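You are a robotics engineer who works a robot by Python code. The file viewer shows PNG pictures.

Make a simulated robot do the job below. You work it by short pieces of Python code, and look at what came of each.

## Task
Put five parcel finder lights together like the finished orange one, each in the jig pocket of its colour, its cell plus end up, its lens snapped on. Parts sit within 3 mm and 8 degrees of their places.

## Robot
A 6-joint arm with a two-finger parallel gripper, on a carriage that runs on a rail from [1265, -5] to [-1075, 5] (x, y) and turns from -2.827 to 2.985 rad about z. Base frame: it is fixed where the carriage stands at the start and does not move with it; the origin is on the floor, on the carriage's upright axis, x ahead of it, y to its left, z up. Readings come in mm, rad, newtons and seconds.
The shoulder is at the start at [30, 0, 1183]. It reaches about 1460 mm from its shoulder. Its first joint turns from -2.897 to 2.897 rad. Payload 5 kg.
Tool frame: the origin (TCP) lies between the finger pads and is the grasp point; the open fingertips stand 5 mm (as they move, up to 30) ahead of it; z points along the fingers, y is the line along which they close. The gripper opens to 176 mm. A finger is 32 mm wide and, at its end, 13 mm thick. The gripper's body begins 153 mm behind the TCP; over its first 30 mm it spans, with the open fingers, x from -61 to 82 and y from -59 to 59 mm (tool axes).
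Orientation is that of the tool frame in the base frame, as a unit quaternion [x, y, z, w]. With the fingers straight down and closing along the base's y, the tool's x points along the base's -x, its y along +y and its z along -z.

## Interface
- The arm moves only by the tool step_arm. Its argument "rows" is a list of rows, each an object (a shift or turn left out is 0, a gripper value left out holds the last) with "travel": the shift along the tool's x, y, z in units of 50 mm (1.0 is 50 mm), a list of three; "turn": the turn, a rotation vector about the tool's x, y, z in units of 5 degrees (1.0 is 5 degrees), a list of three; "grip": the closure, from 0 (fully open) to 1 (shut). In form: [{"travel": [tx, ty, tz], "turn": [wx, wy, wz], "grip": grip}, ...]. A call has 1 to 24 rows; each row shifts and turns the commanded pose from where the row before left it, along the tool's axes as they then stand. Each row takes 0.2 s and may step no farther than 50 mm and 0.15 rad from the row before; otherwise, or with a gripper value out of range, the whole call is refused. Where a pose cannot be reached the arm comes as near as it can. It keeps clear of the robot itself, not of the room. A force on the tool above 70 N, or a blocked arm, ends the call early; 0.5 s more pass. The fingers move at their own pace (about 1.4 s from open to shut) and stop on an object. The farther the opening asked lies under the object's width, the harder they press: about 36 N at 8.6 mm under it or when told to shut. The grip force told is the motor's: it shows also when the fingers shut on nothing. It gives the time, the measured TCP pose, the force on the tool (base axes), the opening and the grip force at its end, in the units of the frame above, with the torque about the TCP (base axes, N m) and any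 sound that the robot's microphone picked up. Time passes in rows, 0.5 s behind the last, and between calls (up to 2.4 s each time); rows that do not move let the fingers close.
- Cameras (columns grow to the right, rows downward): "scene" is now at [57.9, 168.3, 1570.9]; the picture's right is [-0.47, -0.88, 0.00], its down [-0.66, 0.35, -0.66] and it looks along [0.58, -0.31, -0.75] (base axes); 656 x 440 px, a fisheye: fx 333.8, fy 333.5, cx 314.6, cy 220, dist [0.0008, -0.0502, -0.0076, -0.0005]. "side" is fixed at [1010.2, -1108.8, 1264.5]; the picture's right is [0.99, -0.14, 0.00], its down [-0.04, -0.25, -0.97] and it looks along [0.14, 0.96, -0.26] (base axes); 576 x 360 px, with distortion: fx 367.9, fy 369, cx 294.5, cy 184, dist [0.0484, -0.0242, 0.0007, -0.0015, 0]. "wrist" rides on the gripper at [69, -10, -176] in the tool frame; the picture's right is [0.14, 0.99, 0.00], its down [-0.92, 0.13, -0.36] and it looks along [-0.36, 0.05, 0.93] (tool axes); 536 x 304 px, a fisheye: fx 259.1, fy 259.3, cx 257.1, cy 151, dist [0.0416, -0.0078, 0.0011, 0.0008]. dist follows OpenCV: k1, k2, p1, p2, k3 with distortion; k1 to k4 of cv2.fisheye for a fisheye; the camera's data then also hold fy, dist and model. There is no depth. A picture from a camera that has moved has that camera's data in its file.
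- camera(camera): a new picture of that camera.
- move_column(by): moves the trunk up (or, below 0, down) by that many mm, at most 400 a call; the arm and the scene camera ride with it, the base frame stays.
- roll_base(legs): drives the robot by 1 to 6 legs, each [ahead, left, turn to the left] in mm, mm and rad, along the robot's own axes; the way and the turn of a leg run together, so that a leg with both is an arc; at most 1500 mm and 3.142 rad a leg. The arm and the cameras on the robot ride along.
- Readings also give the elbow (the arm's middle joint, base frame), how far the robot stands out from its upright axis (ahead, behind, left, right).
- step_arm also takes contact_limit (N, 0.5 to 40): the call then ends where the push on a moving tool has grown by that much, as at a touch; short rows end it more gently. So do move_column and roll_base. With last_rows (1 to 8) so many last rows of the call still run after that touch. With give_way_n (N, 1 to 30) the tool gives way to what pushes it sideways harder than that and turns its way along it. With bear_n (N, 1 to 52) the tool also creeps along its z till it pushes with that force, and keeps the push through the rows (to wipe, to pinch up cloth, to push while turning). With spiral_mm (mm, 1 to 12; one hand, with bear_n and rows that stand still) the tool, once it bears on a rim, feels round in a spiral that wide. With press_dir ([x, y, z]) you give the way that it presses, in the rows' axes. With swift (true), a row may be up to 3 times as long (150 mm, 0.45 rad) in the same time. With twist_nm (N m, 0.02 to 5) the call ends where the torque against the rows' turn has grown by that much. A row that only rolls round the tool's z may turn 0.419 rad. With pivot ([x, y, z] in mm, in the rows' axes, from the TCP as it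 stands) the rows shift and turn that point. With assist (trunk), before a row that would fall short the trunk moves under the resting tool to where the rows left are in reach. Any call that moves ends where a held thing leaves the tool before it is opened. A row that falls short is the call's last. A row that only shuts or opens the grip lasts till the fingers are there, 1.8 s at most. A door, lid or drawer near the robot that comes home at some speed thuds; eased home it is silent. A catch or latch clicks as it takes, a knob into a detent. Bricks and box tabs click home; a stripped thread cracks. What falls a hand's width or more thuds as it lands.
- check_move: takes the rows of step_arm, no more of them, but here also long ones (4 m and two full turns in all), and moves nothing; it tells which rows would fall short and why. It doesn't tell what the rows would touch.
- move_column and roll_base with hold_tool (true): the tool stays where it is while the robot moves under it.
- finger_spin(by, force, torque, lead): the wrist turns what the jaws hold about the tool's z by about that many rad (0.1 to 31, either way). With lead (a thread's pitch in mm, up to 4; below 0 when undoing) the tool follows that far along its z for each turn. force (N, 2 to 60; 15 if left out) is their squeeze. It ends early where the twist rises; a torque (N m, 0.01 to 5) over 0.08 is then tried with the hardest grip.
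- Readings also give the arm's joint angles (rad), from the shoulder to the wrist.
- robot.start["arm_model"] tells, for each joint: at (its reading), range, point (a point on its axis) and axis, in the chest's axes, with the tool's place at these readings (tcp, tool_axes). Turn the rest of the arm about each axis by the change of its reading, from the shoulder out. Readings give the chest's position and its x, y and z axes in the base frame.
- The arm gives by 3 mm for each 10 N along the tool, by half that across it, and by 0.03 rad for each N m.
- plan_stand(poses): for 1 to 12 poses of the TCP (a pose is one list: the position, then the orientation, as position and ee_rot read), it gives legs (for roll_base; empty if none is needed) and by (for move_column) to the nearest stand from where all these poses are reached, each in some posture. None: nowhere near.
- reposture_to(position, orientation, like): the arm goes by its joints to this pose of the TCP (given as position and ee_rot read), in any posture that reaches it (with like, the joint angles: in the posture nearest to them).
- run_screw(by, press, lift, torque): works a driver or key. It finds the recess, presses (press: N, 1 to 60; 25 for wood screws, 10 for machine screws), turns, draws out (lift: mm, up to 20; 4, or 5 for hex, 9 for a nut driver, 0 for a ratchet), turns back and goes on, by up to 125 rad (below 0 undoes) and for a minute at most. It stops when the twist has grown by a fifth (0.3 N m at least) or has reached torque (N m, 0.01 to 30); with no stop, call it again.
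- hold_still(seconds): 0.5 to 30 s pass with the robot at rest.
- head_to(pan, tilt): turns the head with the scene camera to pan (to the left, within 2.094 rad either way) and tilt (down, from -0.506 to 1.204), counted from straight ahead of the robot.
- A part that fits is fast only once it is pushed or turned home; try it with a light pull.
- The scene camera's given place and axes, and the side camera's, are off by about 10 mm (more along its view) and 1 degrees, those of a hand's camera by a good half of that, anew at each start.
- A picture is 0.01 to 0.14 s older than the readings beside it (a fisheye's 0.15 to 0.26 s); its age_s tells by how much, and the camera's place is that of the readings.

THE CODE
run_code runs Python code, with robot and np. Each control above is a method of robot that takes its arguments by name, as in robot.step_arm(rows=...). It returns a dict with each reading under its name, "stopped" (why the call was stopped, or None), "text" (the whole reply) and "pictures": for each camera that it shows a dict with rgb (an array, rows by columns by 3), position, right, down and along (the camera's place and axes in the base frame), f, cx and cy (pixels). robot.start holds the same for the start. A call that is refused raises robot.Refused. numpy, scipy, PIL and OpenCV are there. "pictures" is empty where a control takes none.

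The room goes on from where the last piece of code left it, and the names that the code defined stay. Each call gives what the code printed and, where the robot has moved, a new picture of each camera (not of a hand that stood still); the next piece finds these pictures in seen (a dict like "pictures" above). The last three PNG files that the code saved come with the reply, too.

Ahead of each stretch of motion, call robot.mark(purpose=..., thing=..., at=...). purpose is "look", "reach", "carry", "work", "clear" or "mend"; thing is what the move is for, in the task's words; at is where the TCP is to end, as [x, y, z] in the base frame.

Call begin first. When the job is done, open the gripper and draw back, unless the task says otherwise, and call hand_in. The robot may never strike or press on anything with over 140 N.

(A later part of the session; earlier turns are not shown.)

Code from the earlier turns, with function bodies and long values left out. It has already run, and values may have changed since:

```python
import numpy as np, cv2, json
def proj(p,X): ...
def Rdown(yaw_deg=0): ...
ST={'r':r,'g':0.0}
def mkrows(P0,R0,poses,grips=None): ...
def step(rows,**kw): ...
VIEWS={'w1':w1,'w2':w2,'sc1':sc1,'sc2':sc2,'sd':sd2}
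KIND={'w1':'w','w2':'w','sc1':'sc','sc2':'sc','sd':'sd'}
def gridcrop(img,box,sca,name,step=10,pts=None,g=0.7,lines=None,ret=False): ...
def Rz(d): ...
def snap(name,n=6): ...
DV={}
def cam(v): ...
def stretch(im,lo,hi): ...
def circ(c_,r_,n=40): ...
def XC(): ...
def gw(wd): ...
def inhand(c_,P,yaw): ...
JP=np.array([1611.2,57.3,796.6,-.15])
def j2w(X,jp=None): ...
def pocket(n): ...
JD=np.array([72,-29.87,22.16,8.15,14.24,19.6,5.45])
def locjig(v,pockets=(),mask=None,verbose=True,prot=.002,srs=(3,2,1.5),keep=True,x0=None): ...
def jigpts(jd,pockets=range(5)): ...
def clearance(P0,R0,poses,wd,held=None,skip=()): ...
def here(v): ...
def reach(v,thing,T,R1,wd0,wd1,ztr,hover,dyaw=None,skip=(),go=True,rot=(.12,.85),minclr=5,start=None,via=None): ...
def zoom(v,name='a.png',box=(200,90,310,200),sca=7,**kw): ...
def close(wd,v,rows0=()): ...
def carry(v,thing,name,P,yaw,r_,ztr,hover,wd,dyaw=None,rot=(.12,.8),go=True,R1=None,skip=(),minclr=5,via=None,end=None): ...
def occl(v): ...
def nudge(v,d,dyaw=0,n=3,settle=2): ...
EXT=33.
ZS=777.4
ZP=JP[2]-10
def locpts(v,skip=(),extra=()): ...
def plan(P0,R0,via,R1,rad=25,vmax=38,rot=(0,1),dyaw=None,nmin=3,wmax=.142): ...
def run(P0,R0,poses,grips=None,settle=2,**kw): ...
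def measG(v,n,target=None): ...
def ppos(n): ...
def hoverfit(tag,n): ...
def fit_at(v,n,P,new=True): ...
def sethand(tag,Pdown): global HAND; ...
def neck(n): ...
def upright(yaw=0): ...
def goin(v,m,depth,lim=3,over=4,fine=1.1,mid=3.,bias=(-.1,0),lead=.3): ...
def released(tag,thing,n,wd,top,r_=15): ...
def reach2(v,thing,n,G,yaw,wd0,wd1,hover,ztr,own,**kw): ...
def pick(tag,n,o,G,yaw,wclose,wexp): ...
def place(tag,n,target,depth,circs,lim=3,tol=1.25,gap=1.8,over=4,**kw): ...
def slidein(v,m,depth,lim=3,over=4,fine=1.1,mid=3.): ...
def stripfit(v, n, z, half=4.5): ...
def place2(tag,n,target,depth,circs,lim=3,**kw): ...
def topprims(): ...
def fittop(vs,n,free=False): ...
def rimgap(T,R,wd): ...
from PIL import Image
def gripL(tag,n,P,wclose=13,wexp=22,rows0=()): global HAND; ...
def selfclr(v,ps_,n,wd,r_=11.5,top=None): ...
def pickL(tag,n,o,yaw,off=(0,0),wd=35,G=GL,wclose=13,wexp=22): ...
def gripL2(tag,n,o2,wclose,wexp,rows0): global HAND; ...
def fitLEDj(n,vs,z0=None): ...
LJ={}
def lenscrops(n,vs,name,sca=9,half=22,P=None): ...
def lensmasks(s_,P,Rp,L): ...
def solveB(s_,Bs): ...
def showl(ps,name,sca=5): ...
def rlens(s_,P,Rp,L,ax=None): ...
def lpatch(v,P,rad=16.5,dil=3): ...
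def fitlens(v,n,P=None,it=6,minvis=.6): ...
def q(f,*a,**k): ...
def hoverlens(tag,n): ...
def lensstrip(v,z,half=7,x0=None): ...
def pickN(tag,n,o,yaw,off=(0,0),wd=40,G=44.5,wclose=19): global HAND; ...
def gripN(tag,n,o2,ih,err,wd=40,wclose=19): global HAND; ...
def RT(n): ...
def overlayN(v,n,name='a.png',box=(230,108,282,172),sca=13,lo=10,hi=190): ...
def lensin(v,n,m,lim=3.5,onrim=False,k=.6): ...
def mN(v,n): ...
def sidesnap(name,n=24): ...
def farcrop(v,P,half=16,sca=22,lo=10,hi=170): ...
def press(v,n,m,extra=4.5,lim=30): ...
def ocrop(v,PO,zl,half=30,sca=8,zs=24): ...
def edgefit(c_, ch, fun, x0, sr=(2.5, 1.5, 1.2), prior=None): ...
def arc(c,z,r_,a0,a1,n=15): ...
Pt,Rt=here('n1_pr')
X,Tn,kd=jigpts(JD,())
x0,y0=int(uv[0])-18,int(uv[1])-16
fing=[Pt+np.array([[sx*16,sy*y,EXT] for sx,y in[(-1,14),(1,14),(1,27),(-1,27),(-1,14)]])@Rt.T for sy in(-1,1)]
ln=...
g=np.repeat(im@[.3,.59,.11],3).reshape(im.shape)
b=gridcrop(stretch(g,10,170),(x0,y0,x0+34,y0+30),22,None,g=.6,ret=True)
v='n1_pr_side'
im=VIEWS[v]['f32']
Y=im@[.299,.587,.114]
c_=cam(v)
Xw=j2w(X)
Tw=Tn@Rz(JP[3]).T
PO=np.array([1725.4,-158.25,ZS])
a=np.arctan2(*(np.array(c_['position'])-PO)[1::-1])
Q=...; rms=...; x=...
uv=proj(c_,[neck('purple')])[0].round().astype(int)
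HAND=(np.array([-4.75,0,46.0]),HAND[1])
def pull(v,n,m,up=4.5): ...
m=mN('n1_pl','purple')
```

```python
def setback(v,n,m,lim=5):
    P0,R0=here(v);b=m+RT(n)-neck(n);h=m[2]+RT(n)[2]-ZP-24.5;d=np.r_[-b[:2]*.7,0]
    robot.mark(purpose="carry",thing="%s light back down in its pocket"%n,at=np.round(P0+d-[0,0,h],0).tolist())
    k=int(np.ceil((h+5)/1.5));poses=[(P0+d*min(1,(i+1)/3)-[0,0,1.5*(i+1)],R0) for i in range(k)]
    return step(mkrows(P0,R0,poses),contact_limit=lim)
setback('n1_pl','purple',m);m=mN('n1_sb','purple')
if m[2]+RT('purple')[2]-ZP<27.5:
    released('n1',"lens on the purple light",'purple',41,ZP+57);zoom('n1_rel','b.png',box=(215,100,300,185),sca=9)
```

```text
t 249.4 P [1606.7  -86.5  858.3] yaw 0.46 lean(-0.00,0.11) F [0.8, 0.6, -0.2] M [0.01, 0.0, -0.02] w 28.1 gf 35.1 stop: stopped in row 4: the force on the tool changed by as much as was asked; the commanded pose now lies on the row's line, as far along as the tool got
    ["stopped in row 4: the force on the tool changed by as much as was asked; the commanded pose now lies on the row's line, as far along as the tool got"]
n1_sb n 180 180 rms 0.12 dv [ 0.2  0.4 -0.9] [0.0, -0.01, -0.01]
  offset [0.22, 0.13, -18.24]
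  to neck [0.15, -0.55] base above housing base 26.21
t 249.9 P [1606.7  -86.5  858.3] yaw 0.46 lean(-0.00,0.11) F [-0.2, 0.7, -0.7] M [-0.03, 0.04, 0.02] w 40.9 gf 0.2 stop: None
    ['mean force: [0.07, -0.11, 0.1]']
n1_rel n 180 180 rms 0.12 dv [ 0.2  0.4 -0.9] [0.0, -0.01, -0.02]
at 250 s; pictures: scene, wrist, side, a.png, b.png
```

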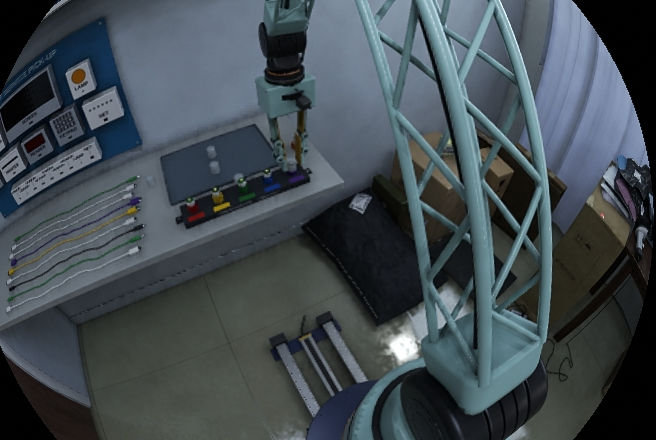

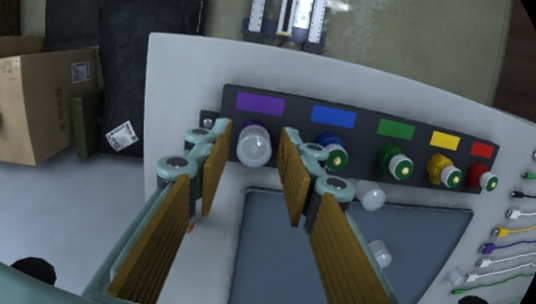

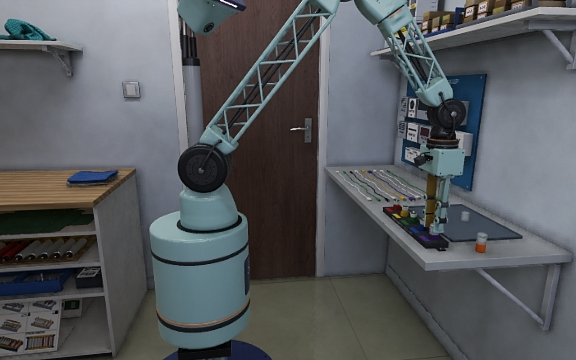

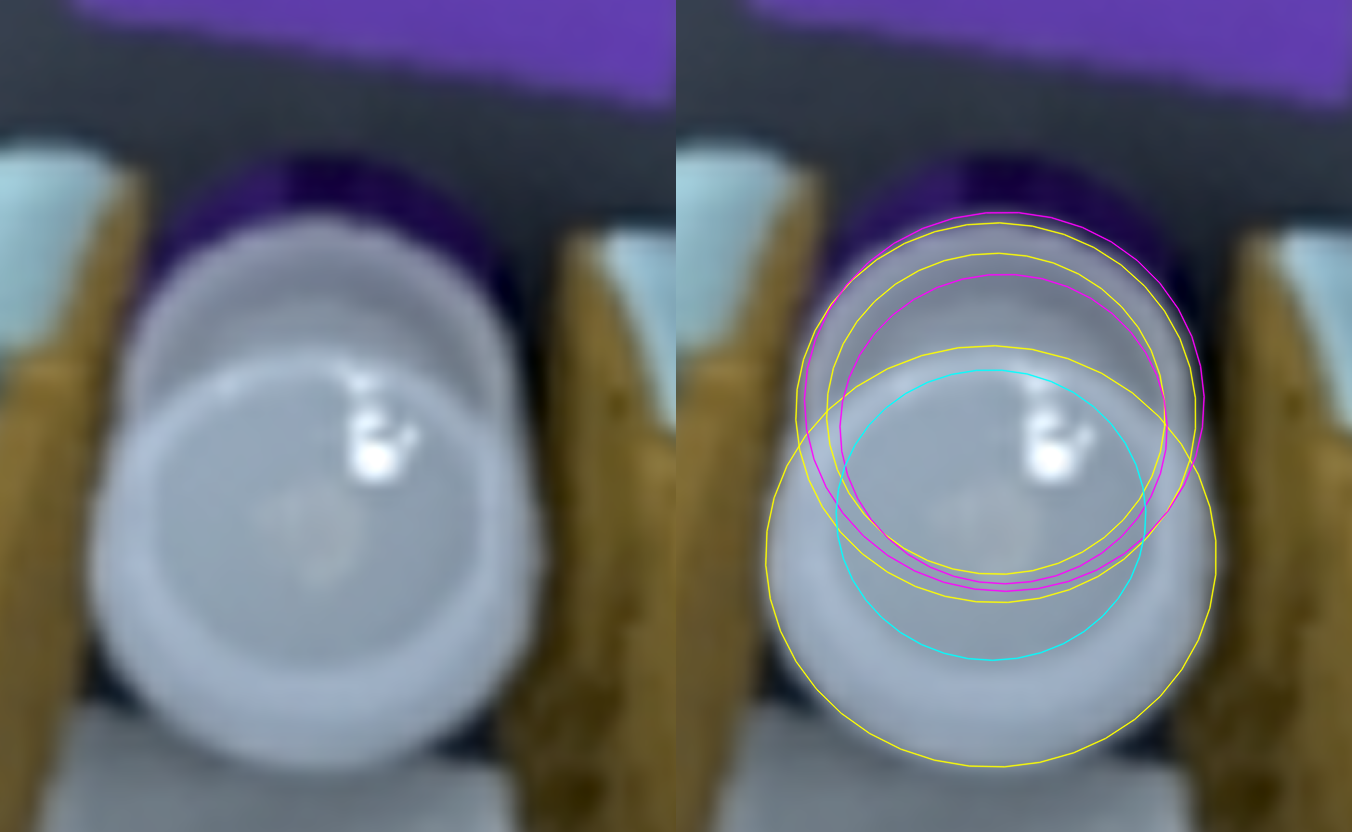

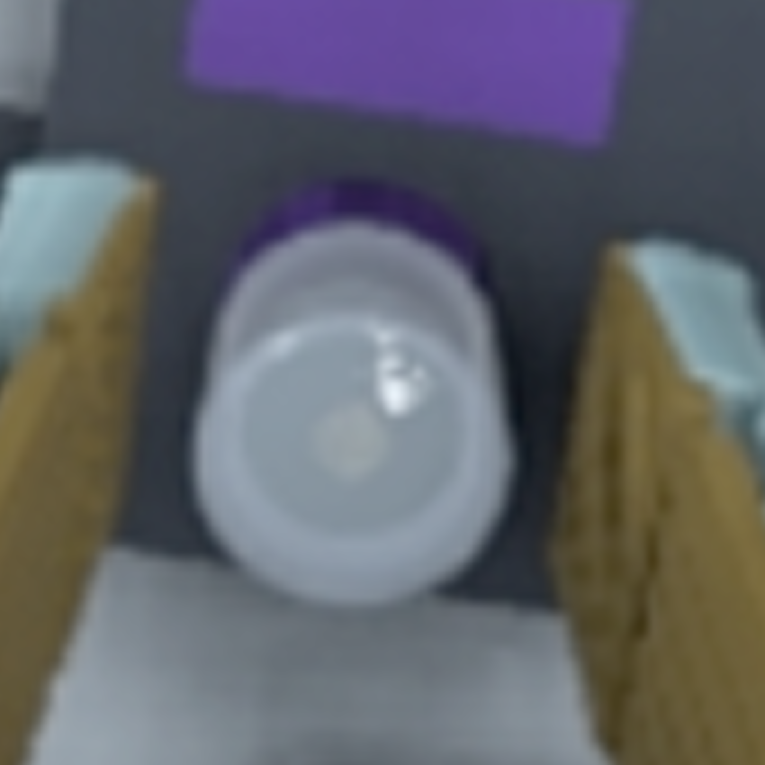

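```python
T=ppos('lens2')+[5,0,45]
ps_=reach('n1_rel',"",T,Rdown(0),41,41,897,28,skip=('j_purple',),go=False)
assert selfclr('n1_rel',ps_,'purple',41,r_=14)>3
r=reach('n1_rel',"lens for the blue light",T,Rdown(0),41,41,897,28,skip=('j_purple',))
o=hoverlens('n2','lens2')
```

```text
clearance [('lens2', np.float64(10.0)), ('j_blue', np.float64(20.7)), ('j_green', np.float64(24.8)), ('j_yellow', np.float64(32.5))]
  rows 7
  clearance [('j_purple', np.float64(3.9)), ('wall', np.float64(258.4))]
  clearance [('lens2', np.float64(10.0)), ('j_blue', np.float64(20.7)), ('j_green', np.float64(24.8)), ('j_yellow', np.float64(32.5))]
  rows 7
t 252.0 P [1669.8   53.8  852.9] yaw -0.23 lean(-0.23,0.00) F [0.1, 0.6, 0.5] M [0.01, -0.03, 0.0] w 40.9 gf 0.0 stop: None
    ['mean force: [0.05, 0.17, -0.38]']
  err vs aim [ 4.2 -0.3  2.5] [-0.0, 0.23, -0.23]
  loc n2_hover [] res [] tool [1669.    53.8  852.5]
   lens2 [1661.1   55.1  777.4] moved [0.4 1. ] rms 2.7 tool [1669.    53.8  852.5]
at 252 s; pictures: scene, wrist, side, a.png
```

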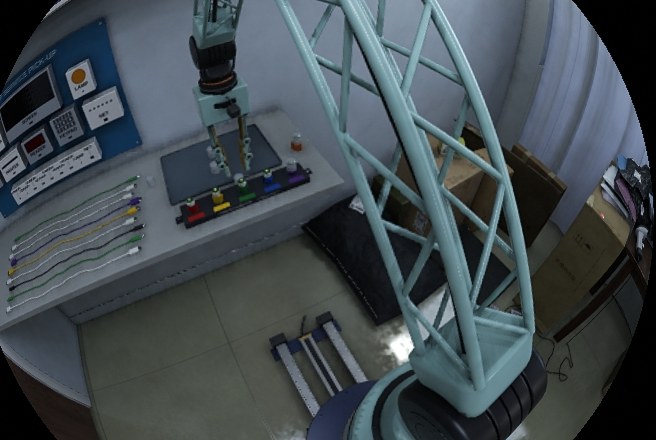

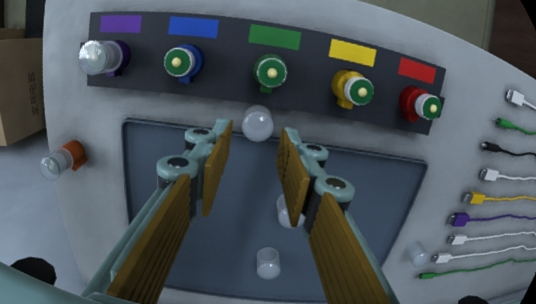

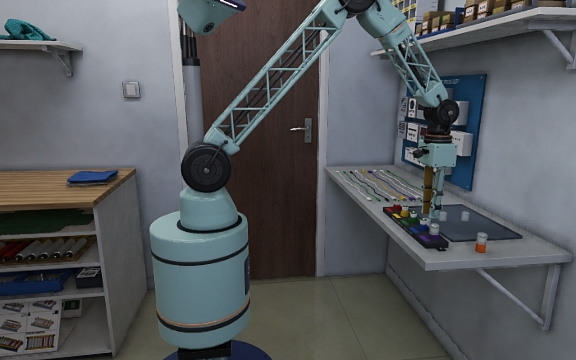

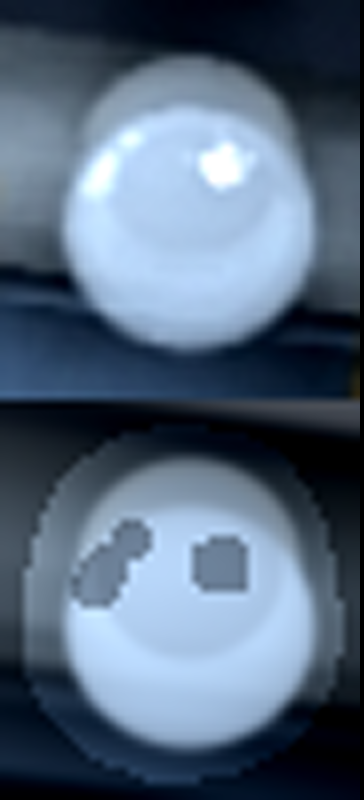

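```python
def locJ(v): locjig(v,(),mask=occl(v),prot=.001,keep=False)
locJ('n2_hover');o=fitlens('n2_hover','lens2',it=8,minvis=.3);print(o[0],here('n2_hover')[0])
def lightcrop(v,P,zl=24.2,half=26,sca=14,lo=10,hi=170,z0=10):
    c_=cam(v);uv=proj(c_,[P+[0,0,30]])[0];x0,y0=int(uv[0])-half,int(uv[1])-half;im=stretch(VIEWS[v]['f32'],lo,hi)
    ln=[(proj(c_,circ(P+[0,0,z],r_)),col) for z,r_,col in[(z0,14,(0,255,0)),(zl,13.9,(255,255,0)),(zl+28,13.9,(255,255,0)),(46.85,9.86,(0,255,255))]]
    return np.hstack([gridcrop(im,(x0,y0,x0+2*half,y0+2*half),sca,None,g=.8,ret=True),gridcrop(im,(x0,y0,x0+2*half,y0+2*half),sca,None,g=.8,ret=True,lines=ln)])
Image.fromarray(lightcrop('n2_hover',np.array([1610.1,-86.3,ZP]),half=30,sca=12)).save('a.png')
Image.fromarray(lightcrop('n2_hover',PO,half=30,sca=12,z0=0)).save('b.png')
```

```text
n2_hover n 180 180 rms 0.10 dv [ 0.  -0.2  0.6] [0.01, -0.1, -0.04]
[1660.4   54.7  777.4] [1668.6   53.6  851.7]
at 252 s; pictures: a.png, b.png
```

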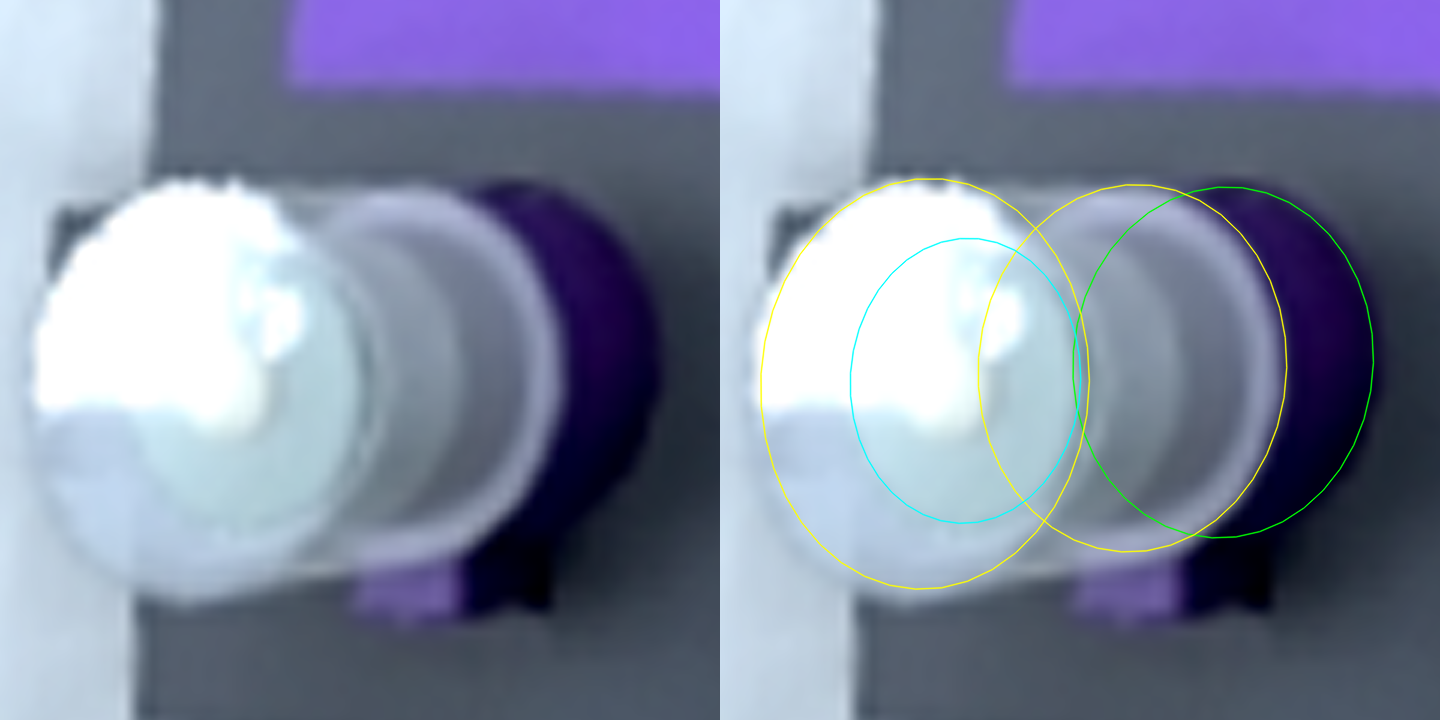

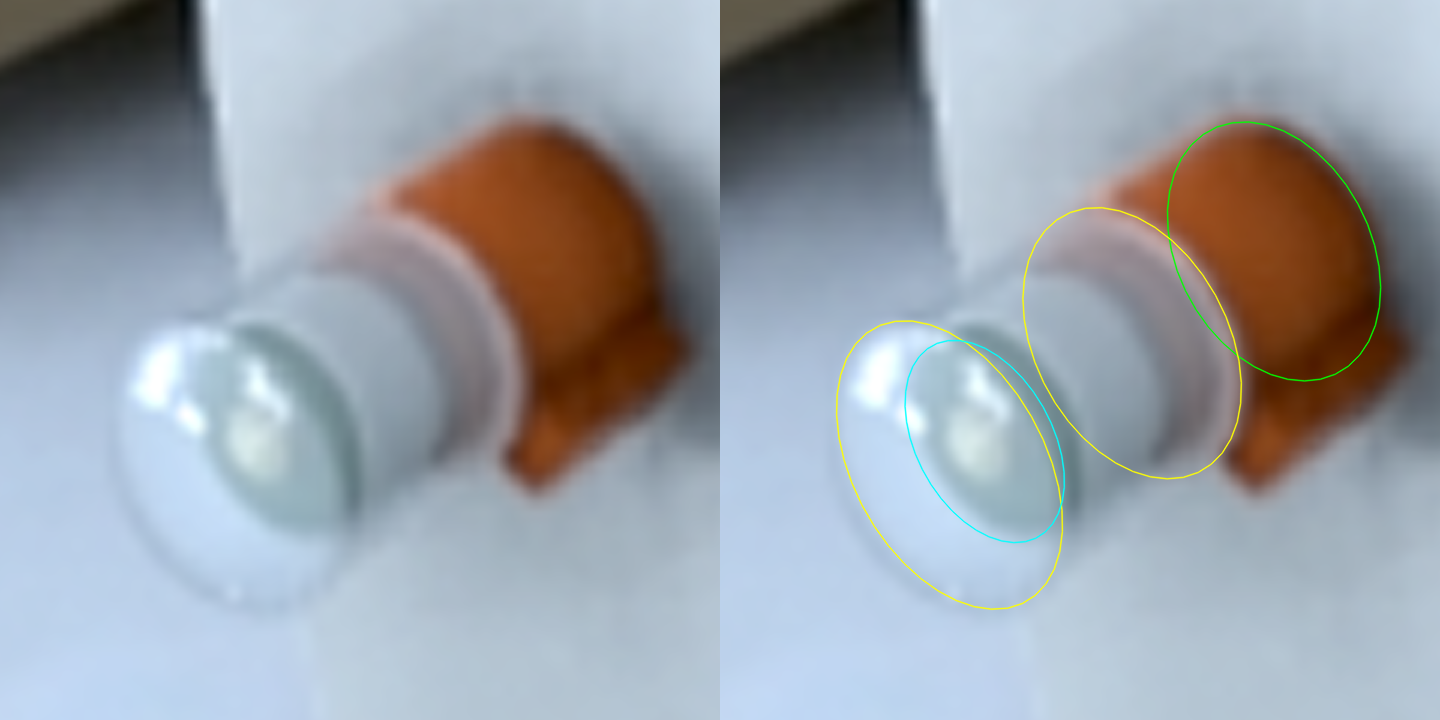

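```python
def inhandN(v,x0):
    c2=XC();ch=VIEWS[v]['f32'][...,2]
    x,rms,Q=edgefit(c2,ch,lambda y:[arc(y[:2],y[2]-28,13.9,a0,a1,12)+(1,) for a0,a1 in[(1.2,2.0),(2.7,3.6),(-2.0,-1.2),(-.5,.5)]],x0,sr=(1.5,1.2,1.2));print('  edge fit',v,x.round(2).tolist(),'%.2f'%rms);return x
def pickN(tag,n,o,yaw,off=(0,0),wd=41,G=44.5,wclose=19,loc=None):
    global HAND
    loc=loc or (lambda v:locpts(v,skip=(n,)))
    T=o[0]+[off[0],off[1],G];R1=Rdown(yaw);P0,R0=here(tag+'_hover');dz=P0[2]-T[2];print('  rim gap %.1f'%rimgap(T,R1,wd))
    ps_=plan(P0,R0,[T+[0,0,dz*.7],T],R1,rad=dz*.28,vmax=5.2,rot=(0,.5));clearance(P0,R0,ps_,wd,skip=(n,))
    run(P0,R0,ps_,None,settle=1,contact_limit=4)
    v=tag+'_down';snap(v);loc(v);o2=fitlens(v,n,P=o[0],it=7,minvis=.3);ih=inhand(cam(v),o2[0],0)[0];err=ih-R1.T@(o[0]-T)
    print('  down',o2[0],'rms %.1f'%o2[2],'in tool',ih.round(2).tolist());showl([o2[3]],'a.png',8);ST['o2']=o2
    if not(o2[2]<9 and abs(err[:2]).max()<4.5 and abs(ih[0])<9 and abs(ST['r']['wrist_force'][2])<2.5 and abs(err[2])<4): print('CHECK');return False
    rows0=[]
    if (err[2]>2.2 and ih[2]>46) or abs(err[1])>2:
        P0,R0=here(tag+'_down');d=R0@[0,err[1]*.8,max(err[2],0)*.6];rows0=mkrows(P0,R0,[(P0+d,R0)],[gw(wd-4)])+[{'travel':[0,0,0]}]
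    close(wclose,tag+'_grip',rows0);loc(tag+'_grip');sethand(tag,o2[0])
    if not rows0: HAND=(np.array([ih[0],0,(HAND[0][2]+ih[2])/2]),HAND[1])
    xs,p=lensstrip(tag+'_grip',HAND[0][2]);showl([o2[3],p],'a.png',8)
    k=.8 if rows0 else .5;HAND=(np.array([k*xs+(1-k)*HAND[0][0],0,HAND[0][2]]),HAND[1]);print('  HAND',HAND[0].round(2).tolist());inhandN(tag+'_grip',HAND[0])
    return abs(ST['r']['grip_width']-27.8)<2
ok=pickN('n2','lens2',o,0,(4.5,0),G=45,loc=locJ);print(ok)
```

```text
rim gap -2.2
  clearance [('j_blue', np.float64(26.6)), ('j_green', np.float64(26.9)), ('j_yellow', np.float64(30.0)), ('lens3', np.float64(51.0))]
t 254.2 P [1664.5   55.4  820.7] yaw -0.34 lean(0.11,-0.11) F [0.8, 0.1, 0.1] M [0.05, 0.05, -0.01] w 40.9 gf 0.1 stop: None
  err vs aim [-0.4  0.7 -1.7] [-0.11, -0.11, -0.34]
n2_down n 180 180 rms 0.10 dv [ 0.8 -0.  -0.7] [0.0, 0.02, -0.1]
  down [1660.3   54.8  777.4] rms 2.8 in tool [1.5, -0.84, 44.0]
t 255.1 P [1664.4   55.5  820.8] yaw -0.34 lean(0.11,-0.11) F [-0.8, 1.0, 0.0] M [-0.03, 0.02, 0.0] w 27.1 gf 27.9 stop: None
    ['mean force: [0.14, 0.27, 0.03]']
n2_grip n 180 180 rms 0.10 dv [0.3 0.3 0.2] [-0.0, 0.03, -0.09]
  HAND [2.19, 0.0, 43.29]
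  strip x 2.15 rms 2.8 (was 1.50)
  HAND [1.82, 0.0, 43.65]
  edge fit n2_grip [2.01, -0.0, 43.19] 0.21
True
at 255 s; pictures: scene, wrist, side, a.png
```

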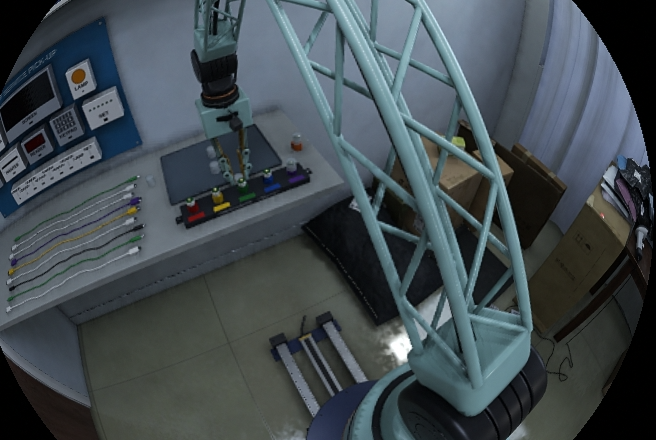

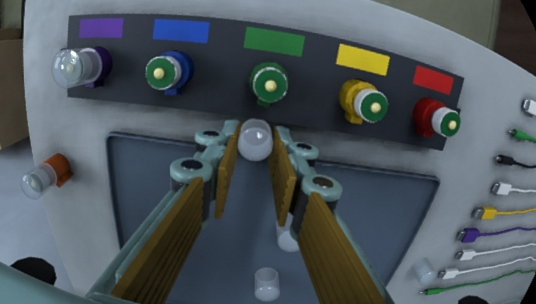

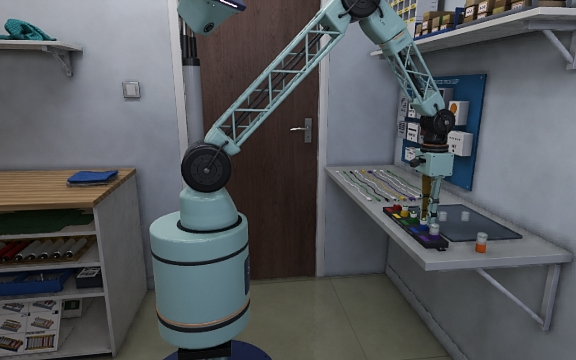

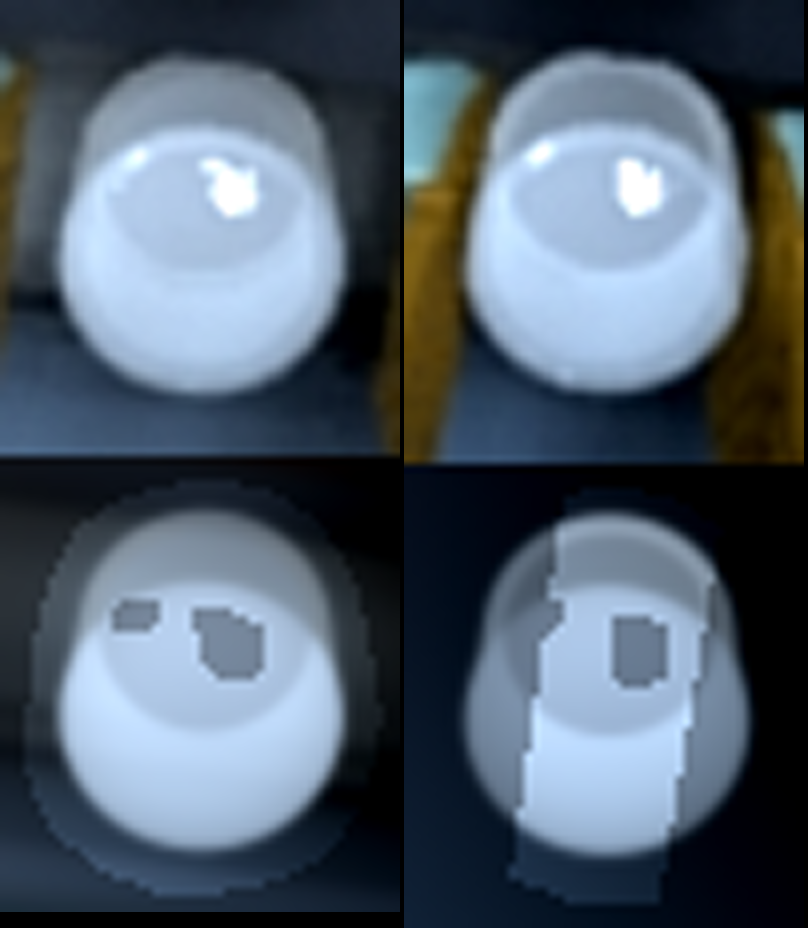

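```python
for n in ['blue','green','yellow','red']:
    x,sg,rms,ps=fitLEDj(n,['n1_pk','n1_pl','n1_sb','n2_hover','n2_down','n2_grip']);print(n,x.round(2).tolist(),(x-LJ[n]).round(2).tolist(),'vs neck',(x-neck(n))[:2].round(2).tolist(),len(ps));LJ[n]=(LJ[n]+x)/2
HAND=(np.array([2.0,0,43.5]),HAND[1])
r=carry('n2_grip',"lens onto the blue light",'lens2',RT('blue'),0,14,904,11,28,R1=upright(),end=20,skip=('j_blue',))
m=measG('n2_pk','blue',RT('blue'));overlayN('n2_pk','blue',box=(230,100,282,164))
```

```text
blue [1610.84, -14.0, 819.95] [0.06, 0.0, 0.14] vs neck [0.09, -0.13] 4
green [1610.41, 58.12, 819.9] [-0.04, -0.23, 0.32] vs neck [-0.16, 0.04] 6
yellow [1612.18, 130.7, 819.85] [0.08, -0.18, 0.07] vs neck [1.39, 0.36] 6
red [1611.52, 203.51, 819.27] [0.05, 0.3, -0.36] vs neck [0.6, 1.11] 6
  clearance [('j_green', np.float64(18.1)), ('j_yellow', np.float64(32.2)), ('j_purple', np.float64(32.4)), ('lens3', np.float64(53.7))]
  rows 6
t 257.0 P [1614.9  -15.7  884.5] yaw -0.23 lean(0.11,-0.11) F [0.2, -0.8, -0.9] M [0.02, -0.01, -0.01] w 27.1 gf 27.5 stop: None
    ['mean force: [0.44, -0.4, -0.7]']
  err vs aim [ 2.2 -1.7 -0.1] [-0.11, -0.02, -0.23]
n2_pk n 180 180 rms 0.12 dv [ 0.5  0.7 -0.5] [0.0, -0.01, -0.03]
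  offset [1.79, -1.55, 11.24]
at 257 s; pictures: scene, wrist, side, a.png
```

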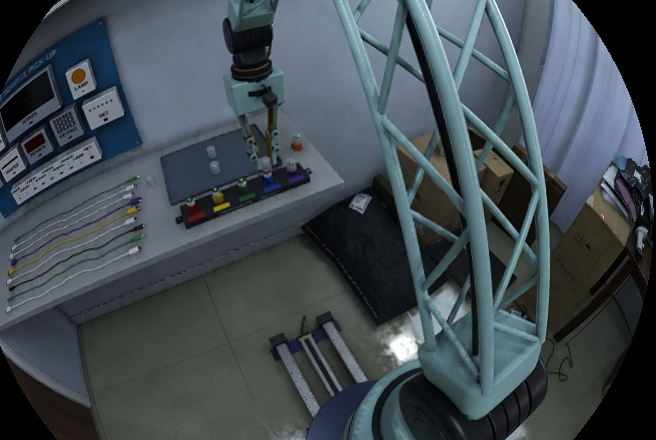

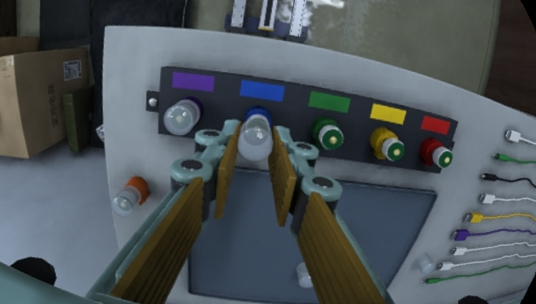

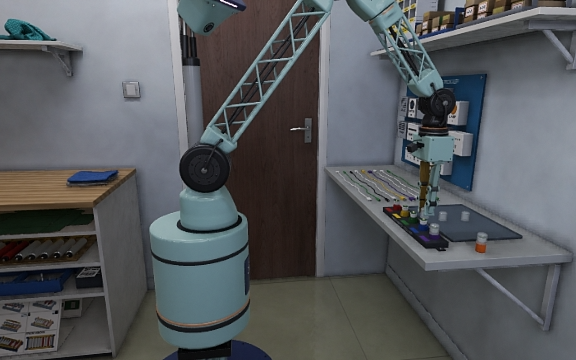

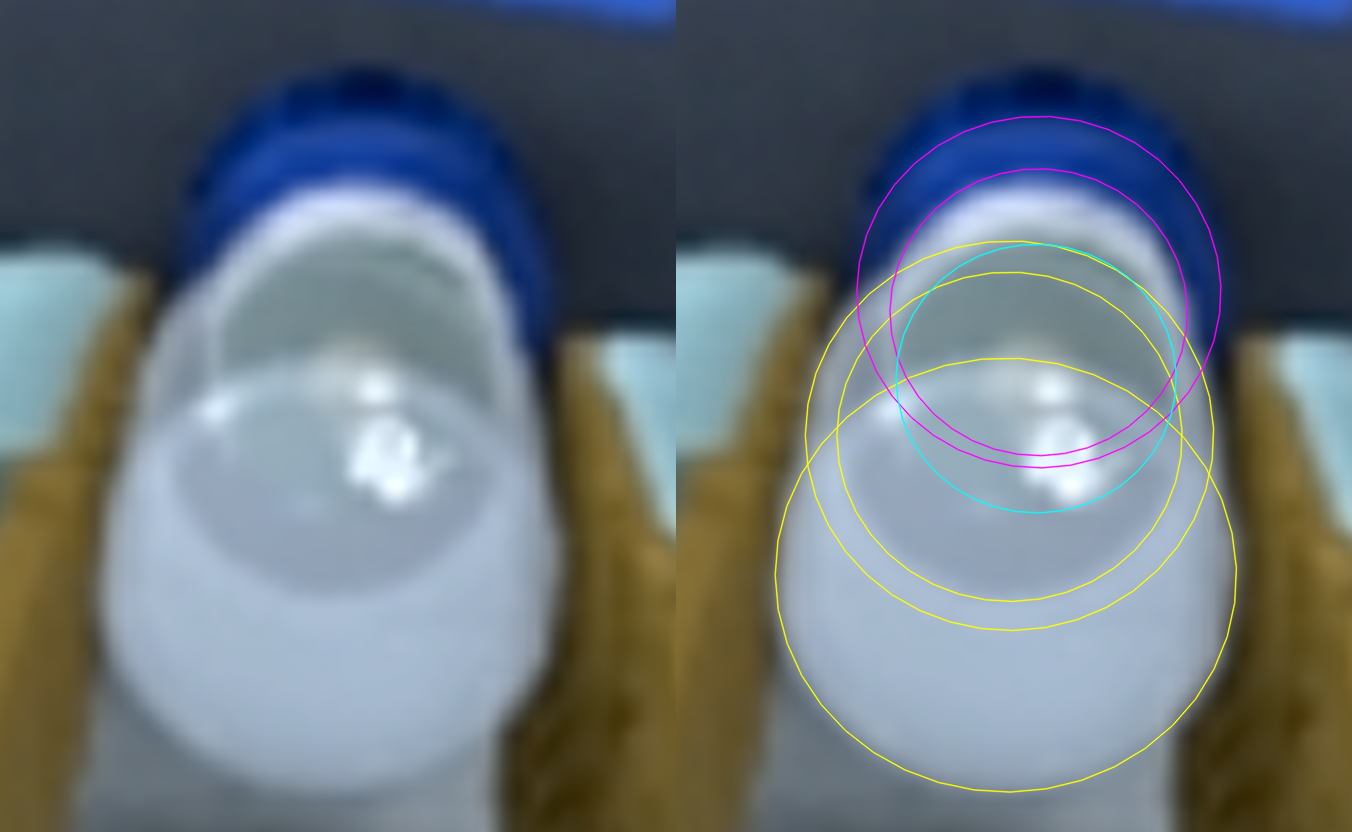

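```python
def seatlens(tag,n,m,tol=1.6):
    v=tag+'_pk'
    if np.linalg.norm(m[:2])>1.2 or m[2]>7:
        nudge(v,[-.85*m[0],-.85*m[1],min(0,4-m[2])],0,n=3);v=tag+'_pk2';m=measG(v,n,RT(n));overlayN(v,n,'b.png',box=(230,104,282,168))
    if np.linalg.norm(m[:2])>tol+.4: print('NOT CENTRED');return v,m
    r=lensin(v,n,m);v=tag+'_in';return v,mN(v,n)
v,m=seatlens('n2','blue',m)
```

```text
t 258.1 P [1612.9  -13.   877.6] yaw -0.34 lean(0.11,-0.11) F [-0.5, -0.3, -0.5] M [0.01, -0.03, -0.01] w 27.1 gf 27.7 stop: None
    ['mean force: [-0.04, -0.2, -1.13]']
n2_pk2 n 180 180 rms 0.11 dv [-0.2 -0.  -1.4] [0.0, -0.02, -0.09]
  offset [-1.41, 1.19, 4.57]
t 261.5 P [1613.7  -13.2  854.4] yaw -0.34 lean(0.11,-0.11) F [-0.2, 0.0, 0.0] M [0.0, 0.01, 0.0] w 27.1 gf 27.9 stop: stopped in row 15: the force on the tool changed by as much as was asked; the commanded pose now lies on the row's line, as far along as the tool got
    ['heard: snap', "stopped in row 15: the force on the tool changed by as much as was asked; the commanded pose now lies on the row's line, as far along as the tool got"]
n2_in n 180 180 rms 0.11 dv [0.6 0.4 0.1] [-0.0, -0.01, -0.01]
  offset [0.35, -0.02, -18.58]
  to neck [0.41, -0.15] base above housing base 26.04
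at 262 s; pictures: scene, wrist, side, b.png, a.png
```

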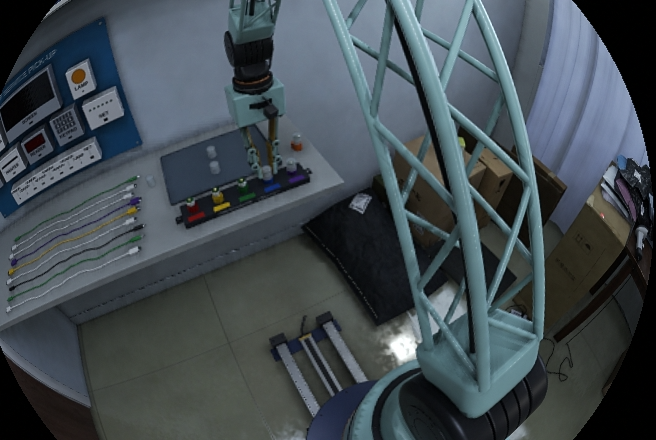

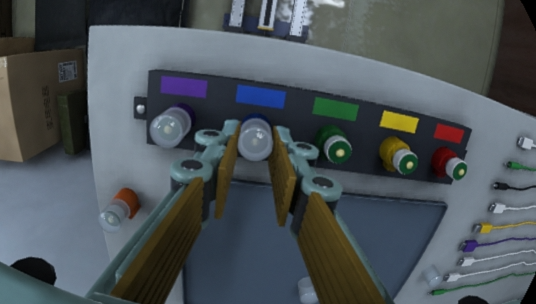

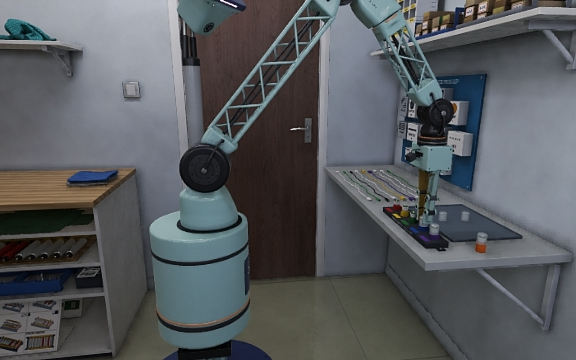

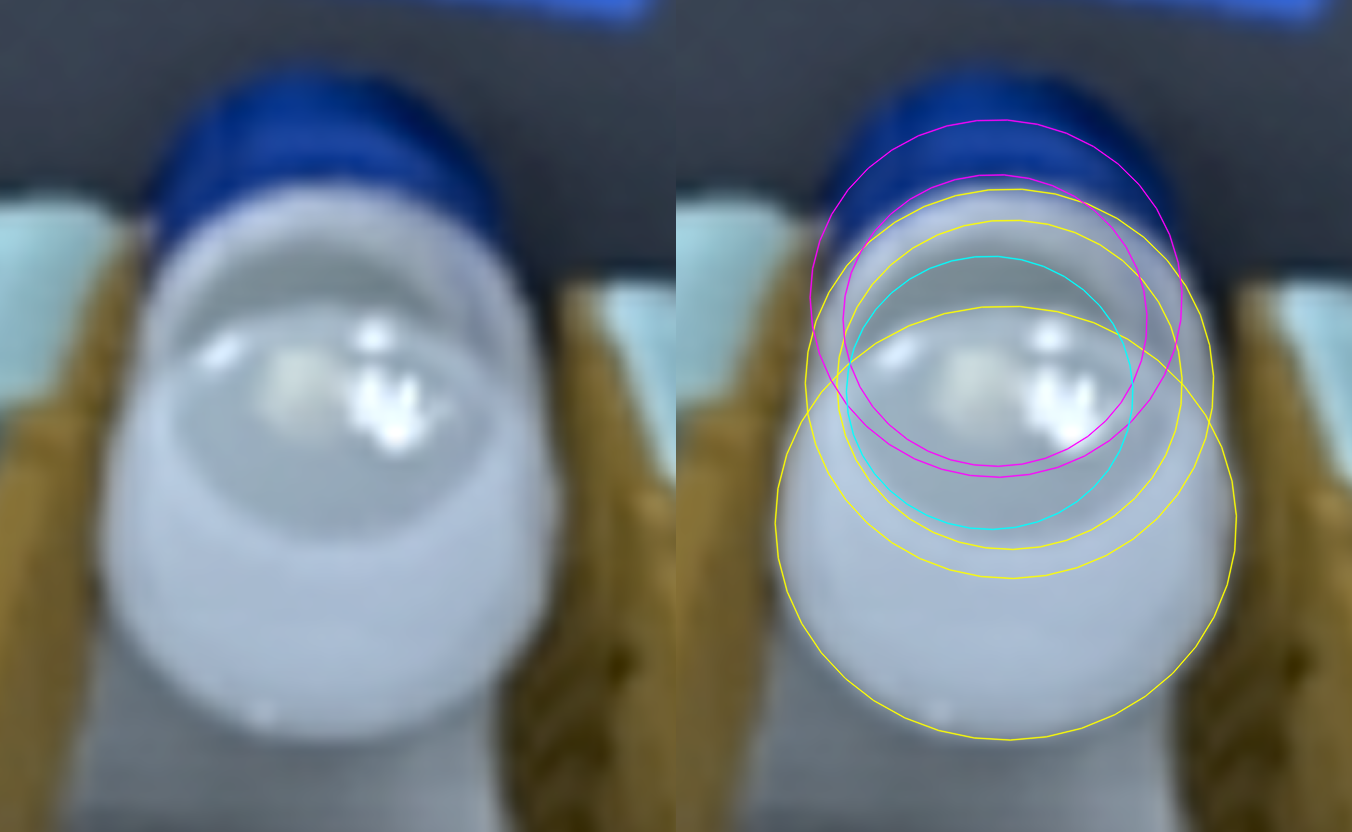

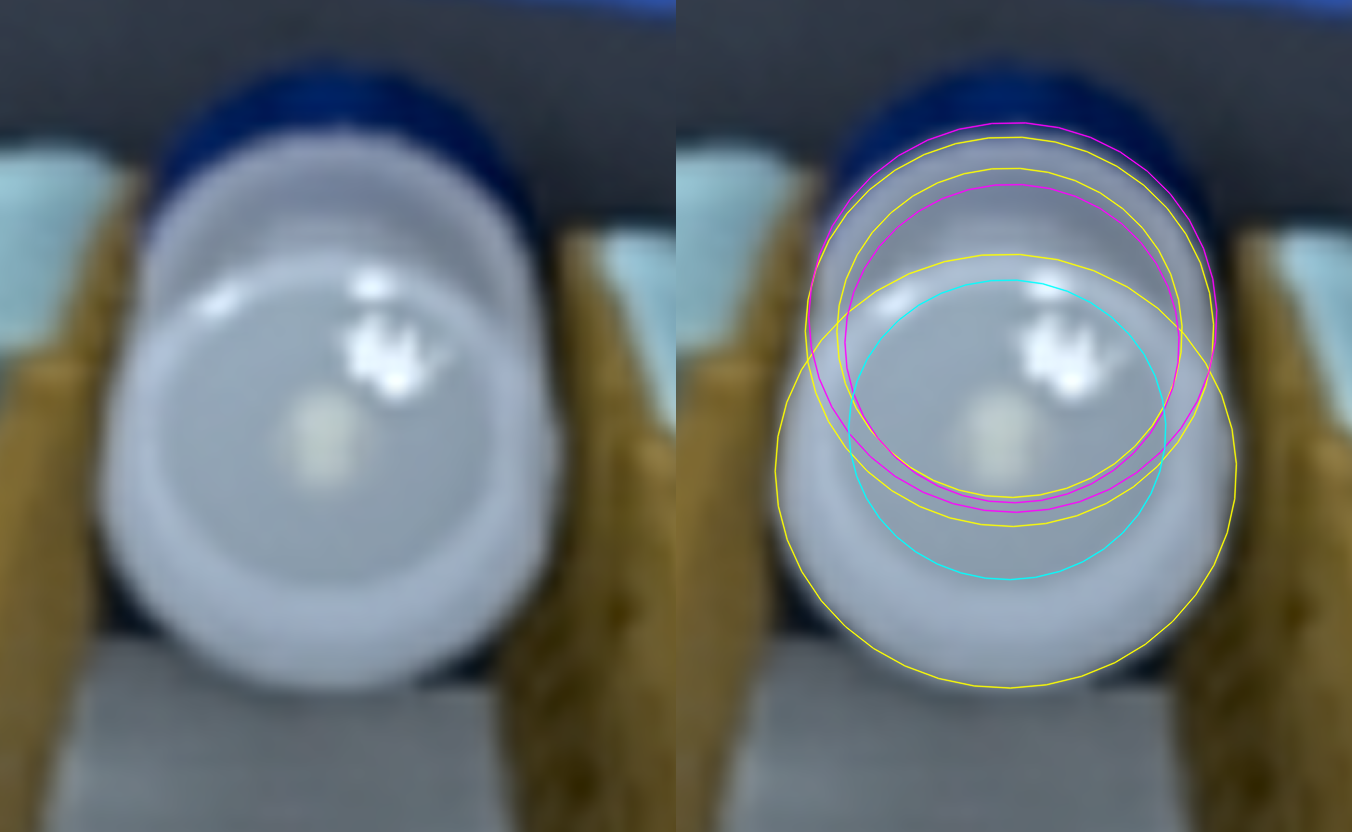

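```python
def presspull(tag,n,m):
    P0,R0=here(tag+'_in');b=m+RT(n)-neck(n)
    robot.mark(purpose="work",thing="press the %s light's lens home"%n,at=np.round(P0,0).tolist())
    poses=[(P0-[0,0,z],R0) for z in(1.7,3.4,4.8,5.6)];step(mkrows(P0,R0,poses)+[{'travel':[0,0,0]}],contact_limit=30)
    m=measG(tag+'_pr',n,RT(n));print('  pressed: base %.2f'%(m[2]+RT(n)[2]-ZP))
    if ST['r']['wrist_force'][2]<7: print('LOW FORCE');return m
    pull(tag+'_pr',n,m,up=4);m=mN(tag+'_pl',n)
    ims=[gridcrop(stretch(VIEWS[v]['f32'],10,190),(230,104,282,168),12,None,g=.8,ret=True) for v in(tag+'_pr',tag+'_pl')];Image.fromarray(np.hstack(ims)).save('a.png');return m
m=presspull('n2','blue',m)
```

```text
t 262.8 P [1613.7  -13.1  854. ] yaw -0.34 lean(0.23,-0.00) F [-0.6, -0.7, 12.6] M [-0.01, 0.02, -0.01] w 27.1 gf 28.0 stop: None
n2_pr n 180 180 rms 0.12 dv [-1.   0.1 -0.8] [-0.0, 0.09, -0.04]
  offset [0.33, 0.11, -18.74]
  pressed: base 25.89
t 264.2 P [1613.   -13.3  858.9] yaw -0.34 lean(0.11,-0.11) F [-0.5, -0.6, -0.4] M [-0.06, -0.01, 0.01] w 27.1 gf 28.3 stop: None
    ['mean force: [-0.45, -0.64, -0.23]']
n2_pl n 180 180 rms 0.12 dv [-0.8 -0.3 -0. ] [0.0, -0.03, 0.0]
  offset [-0.29, 0.27, -15.37]
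  to neck [-0.23, 0.14] base above housing base 29.26
at 264 s; pictures: scene, wrist, side, a.png
```

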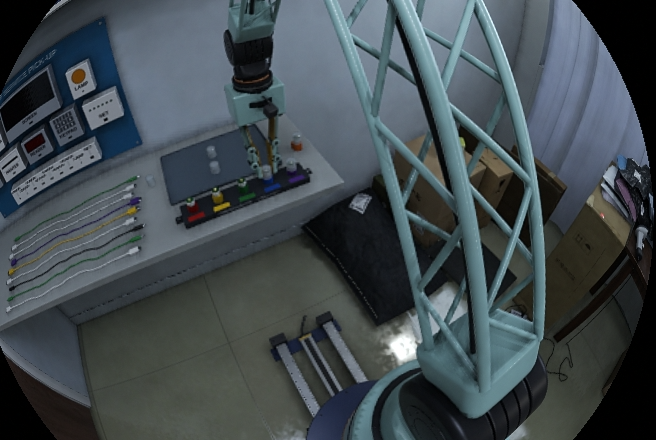

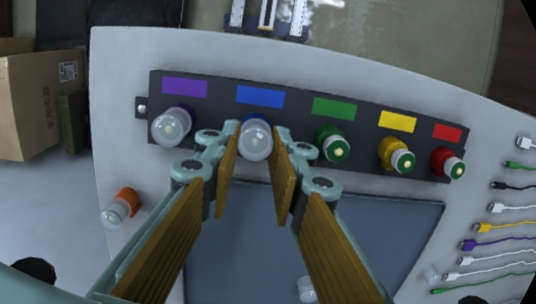

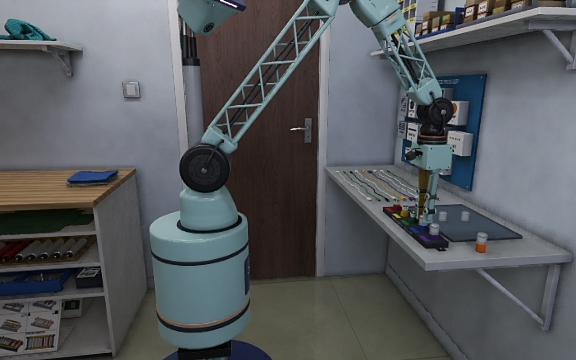

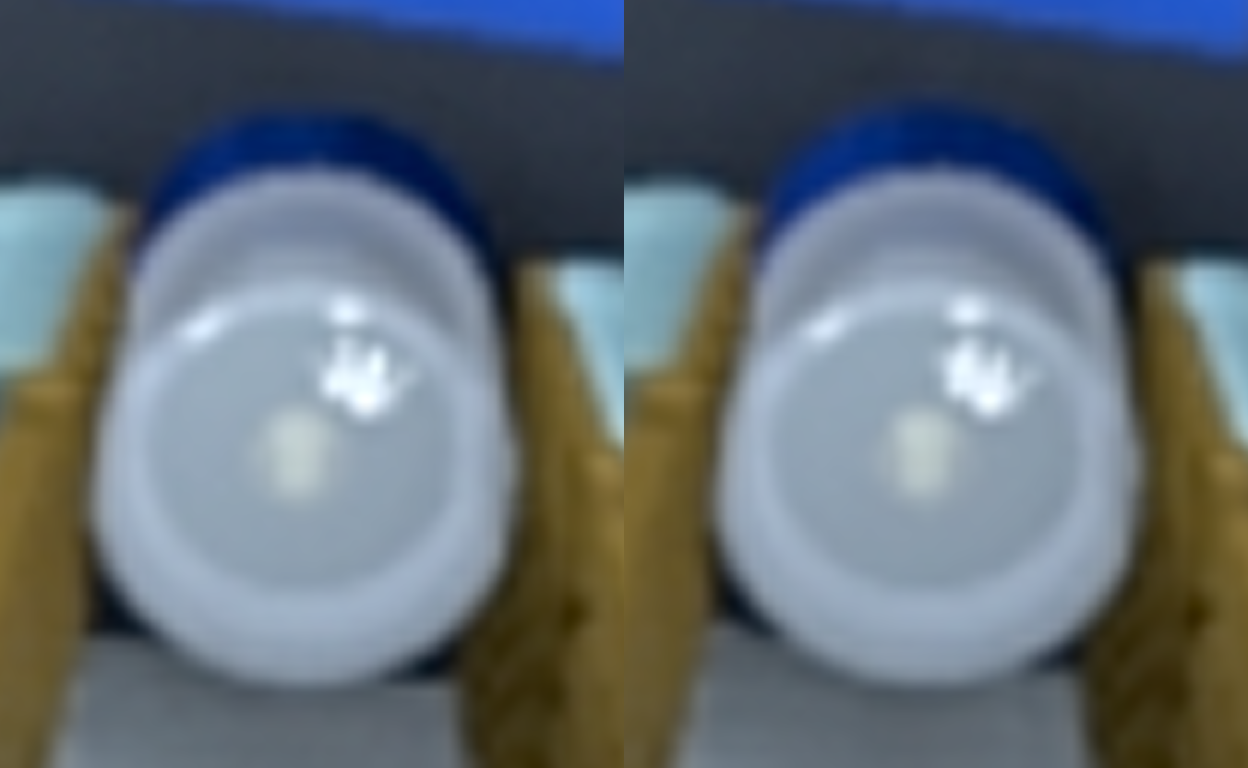

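```python
def finish(tag,n,m):
    setback(tag+'_pl',n,m);m=q(measG,tag+'_sb',n,RT(n));h=m[2]+RT(n)[2]-ZP;print('  set back: base %.2f'%h,(m+RT(n)-neck(n))[:2].round(2).tolist())
    assert h<27.6
    released(tag,"lens on the %s light"%n,n,41,ZP+57);zoom(tag+'_rel','b.png',box=(130,90,380,185),sca=5)
finish('n2','blue',m)
T=ppos('lens3')+[0,0,42]
ps_=reach('n2_rel',"",T,Rdown(0),41,41,897,30,skip=('j_blue',),go=False)
c=selfclr('n2_rel',ps_,'blue',41,r_=14)
if c>3:
    r=reach('n2_rel',"lens for the green light",T,Rdown(0),41,41,897,30,skip=('j_blue',))
    o=hoverlens('n3','lens3')
```

```text
t 265.7 P [1613.5  -14.3  854.8] yaw -0.34 lean(0.23,-0.12) F [1.6, -0.8, 0.8] M [0.01, -0.07, 0.0] w 27.1 gf 27.9 stop: stopped in row 5: the force on the tool changed by as much as was asked; the commanded pose now lies on the row's line, as far along as the tool got
    ["stopped in row 5: the force on the tool changed by as much as was asked; the commanded pose now lies on the row's line, as far along as the tool got"]
  set back: base 25.84 [-0.85, -0.09]
t 266.4 P [1611.1  -13.6  855.5] yaw -0.23 lean(0.34,-0.00) F [0.3, -0.2, 0.7] M [0.01, 0.02, -0.01] w 41.6 gf 0.1 stop: None
    ['mean force: [0.38, -0.12, 0.35]']
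n2_rel n 180 180 rms 0.12 dv [ 0.4 -0.8 -1.6] [0.01, -0.11, 0.01]
  clearance [('lens3', np.float64(9.1)), ('j_purple', np.float64(14.1)), ('j_green', np.float64(17.6)), ('lens4', np.float64(52.9))]
  rows 8
  clearance [('j_blue', np.float64(3.6)), ('wall', np.float64(174.3))]
  clearance [('lens3', np.float64(9.1)), ('j_purple', np.float64(14.1)), ('j_green', np.float64(17.6)), ('lens4', np.float64(52.9))]
  rows 8
t 268.6 P [1752.4  107.7  851.4] yaw 0.34 lean(-0.00,0.23) F [-0.3, -0.4, 0.4] M [-0.01, -0.03, 0.01] w 41.6 gf 0.0 stop: None
    ['mean force: [0.05, 0.0, -0.11]']
  err vs aim [ 2.7  3.9 -1.6] [0.23, 0.0, 0.34]
  loc n3_hover [] res [] tool [1752.3  106.9  851.5]
   lens3 [1749.8  103.4  781. ] moved [ 0.1 -0.3] rms 2.8 tool [1752.3  106.9  851.5]
at 269 s; pictures: scene, wrist, side, b.png, a.png
```

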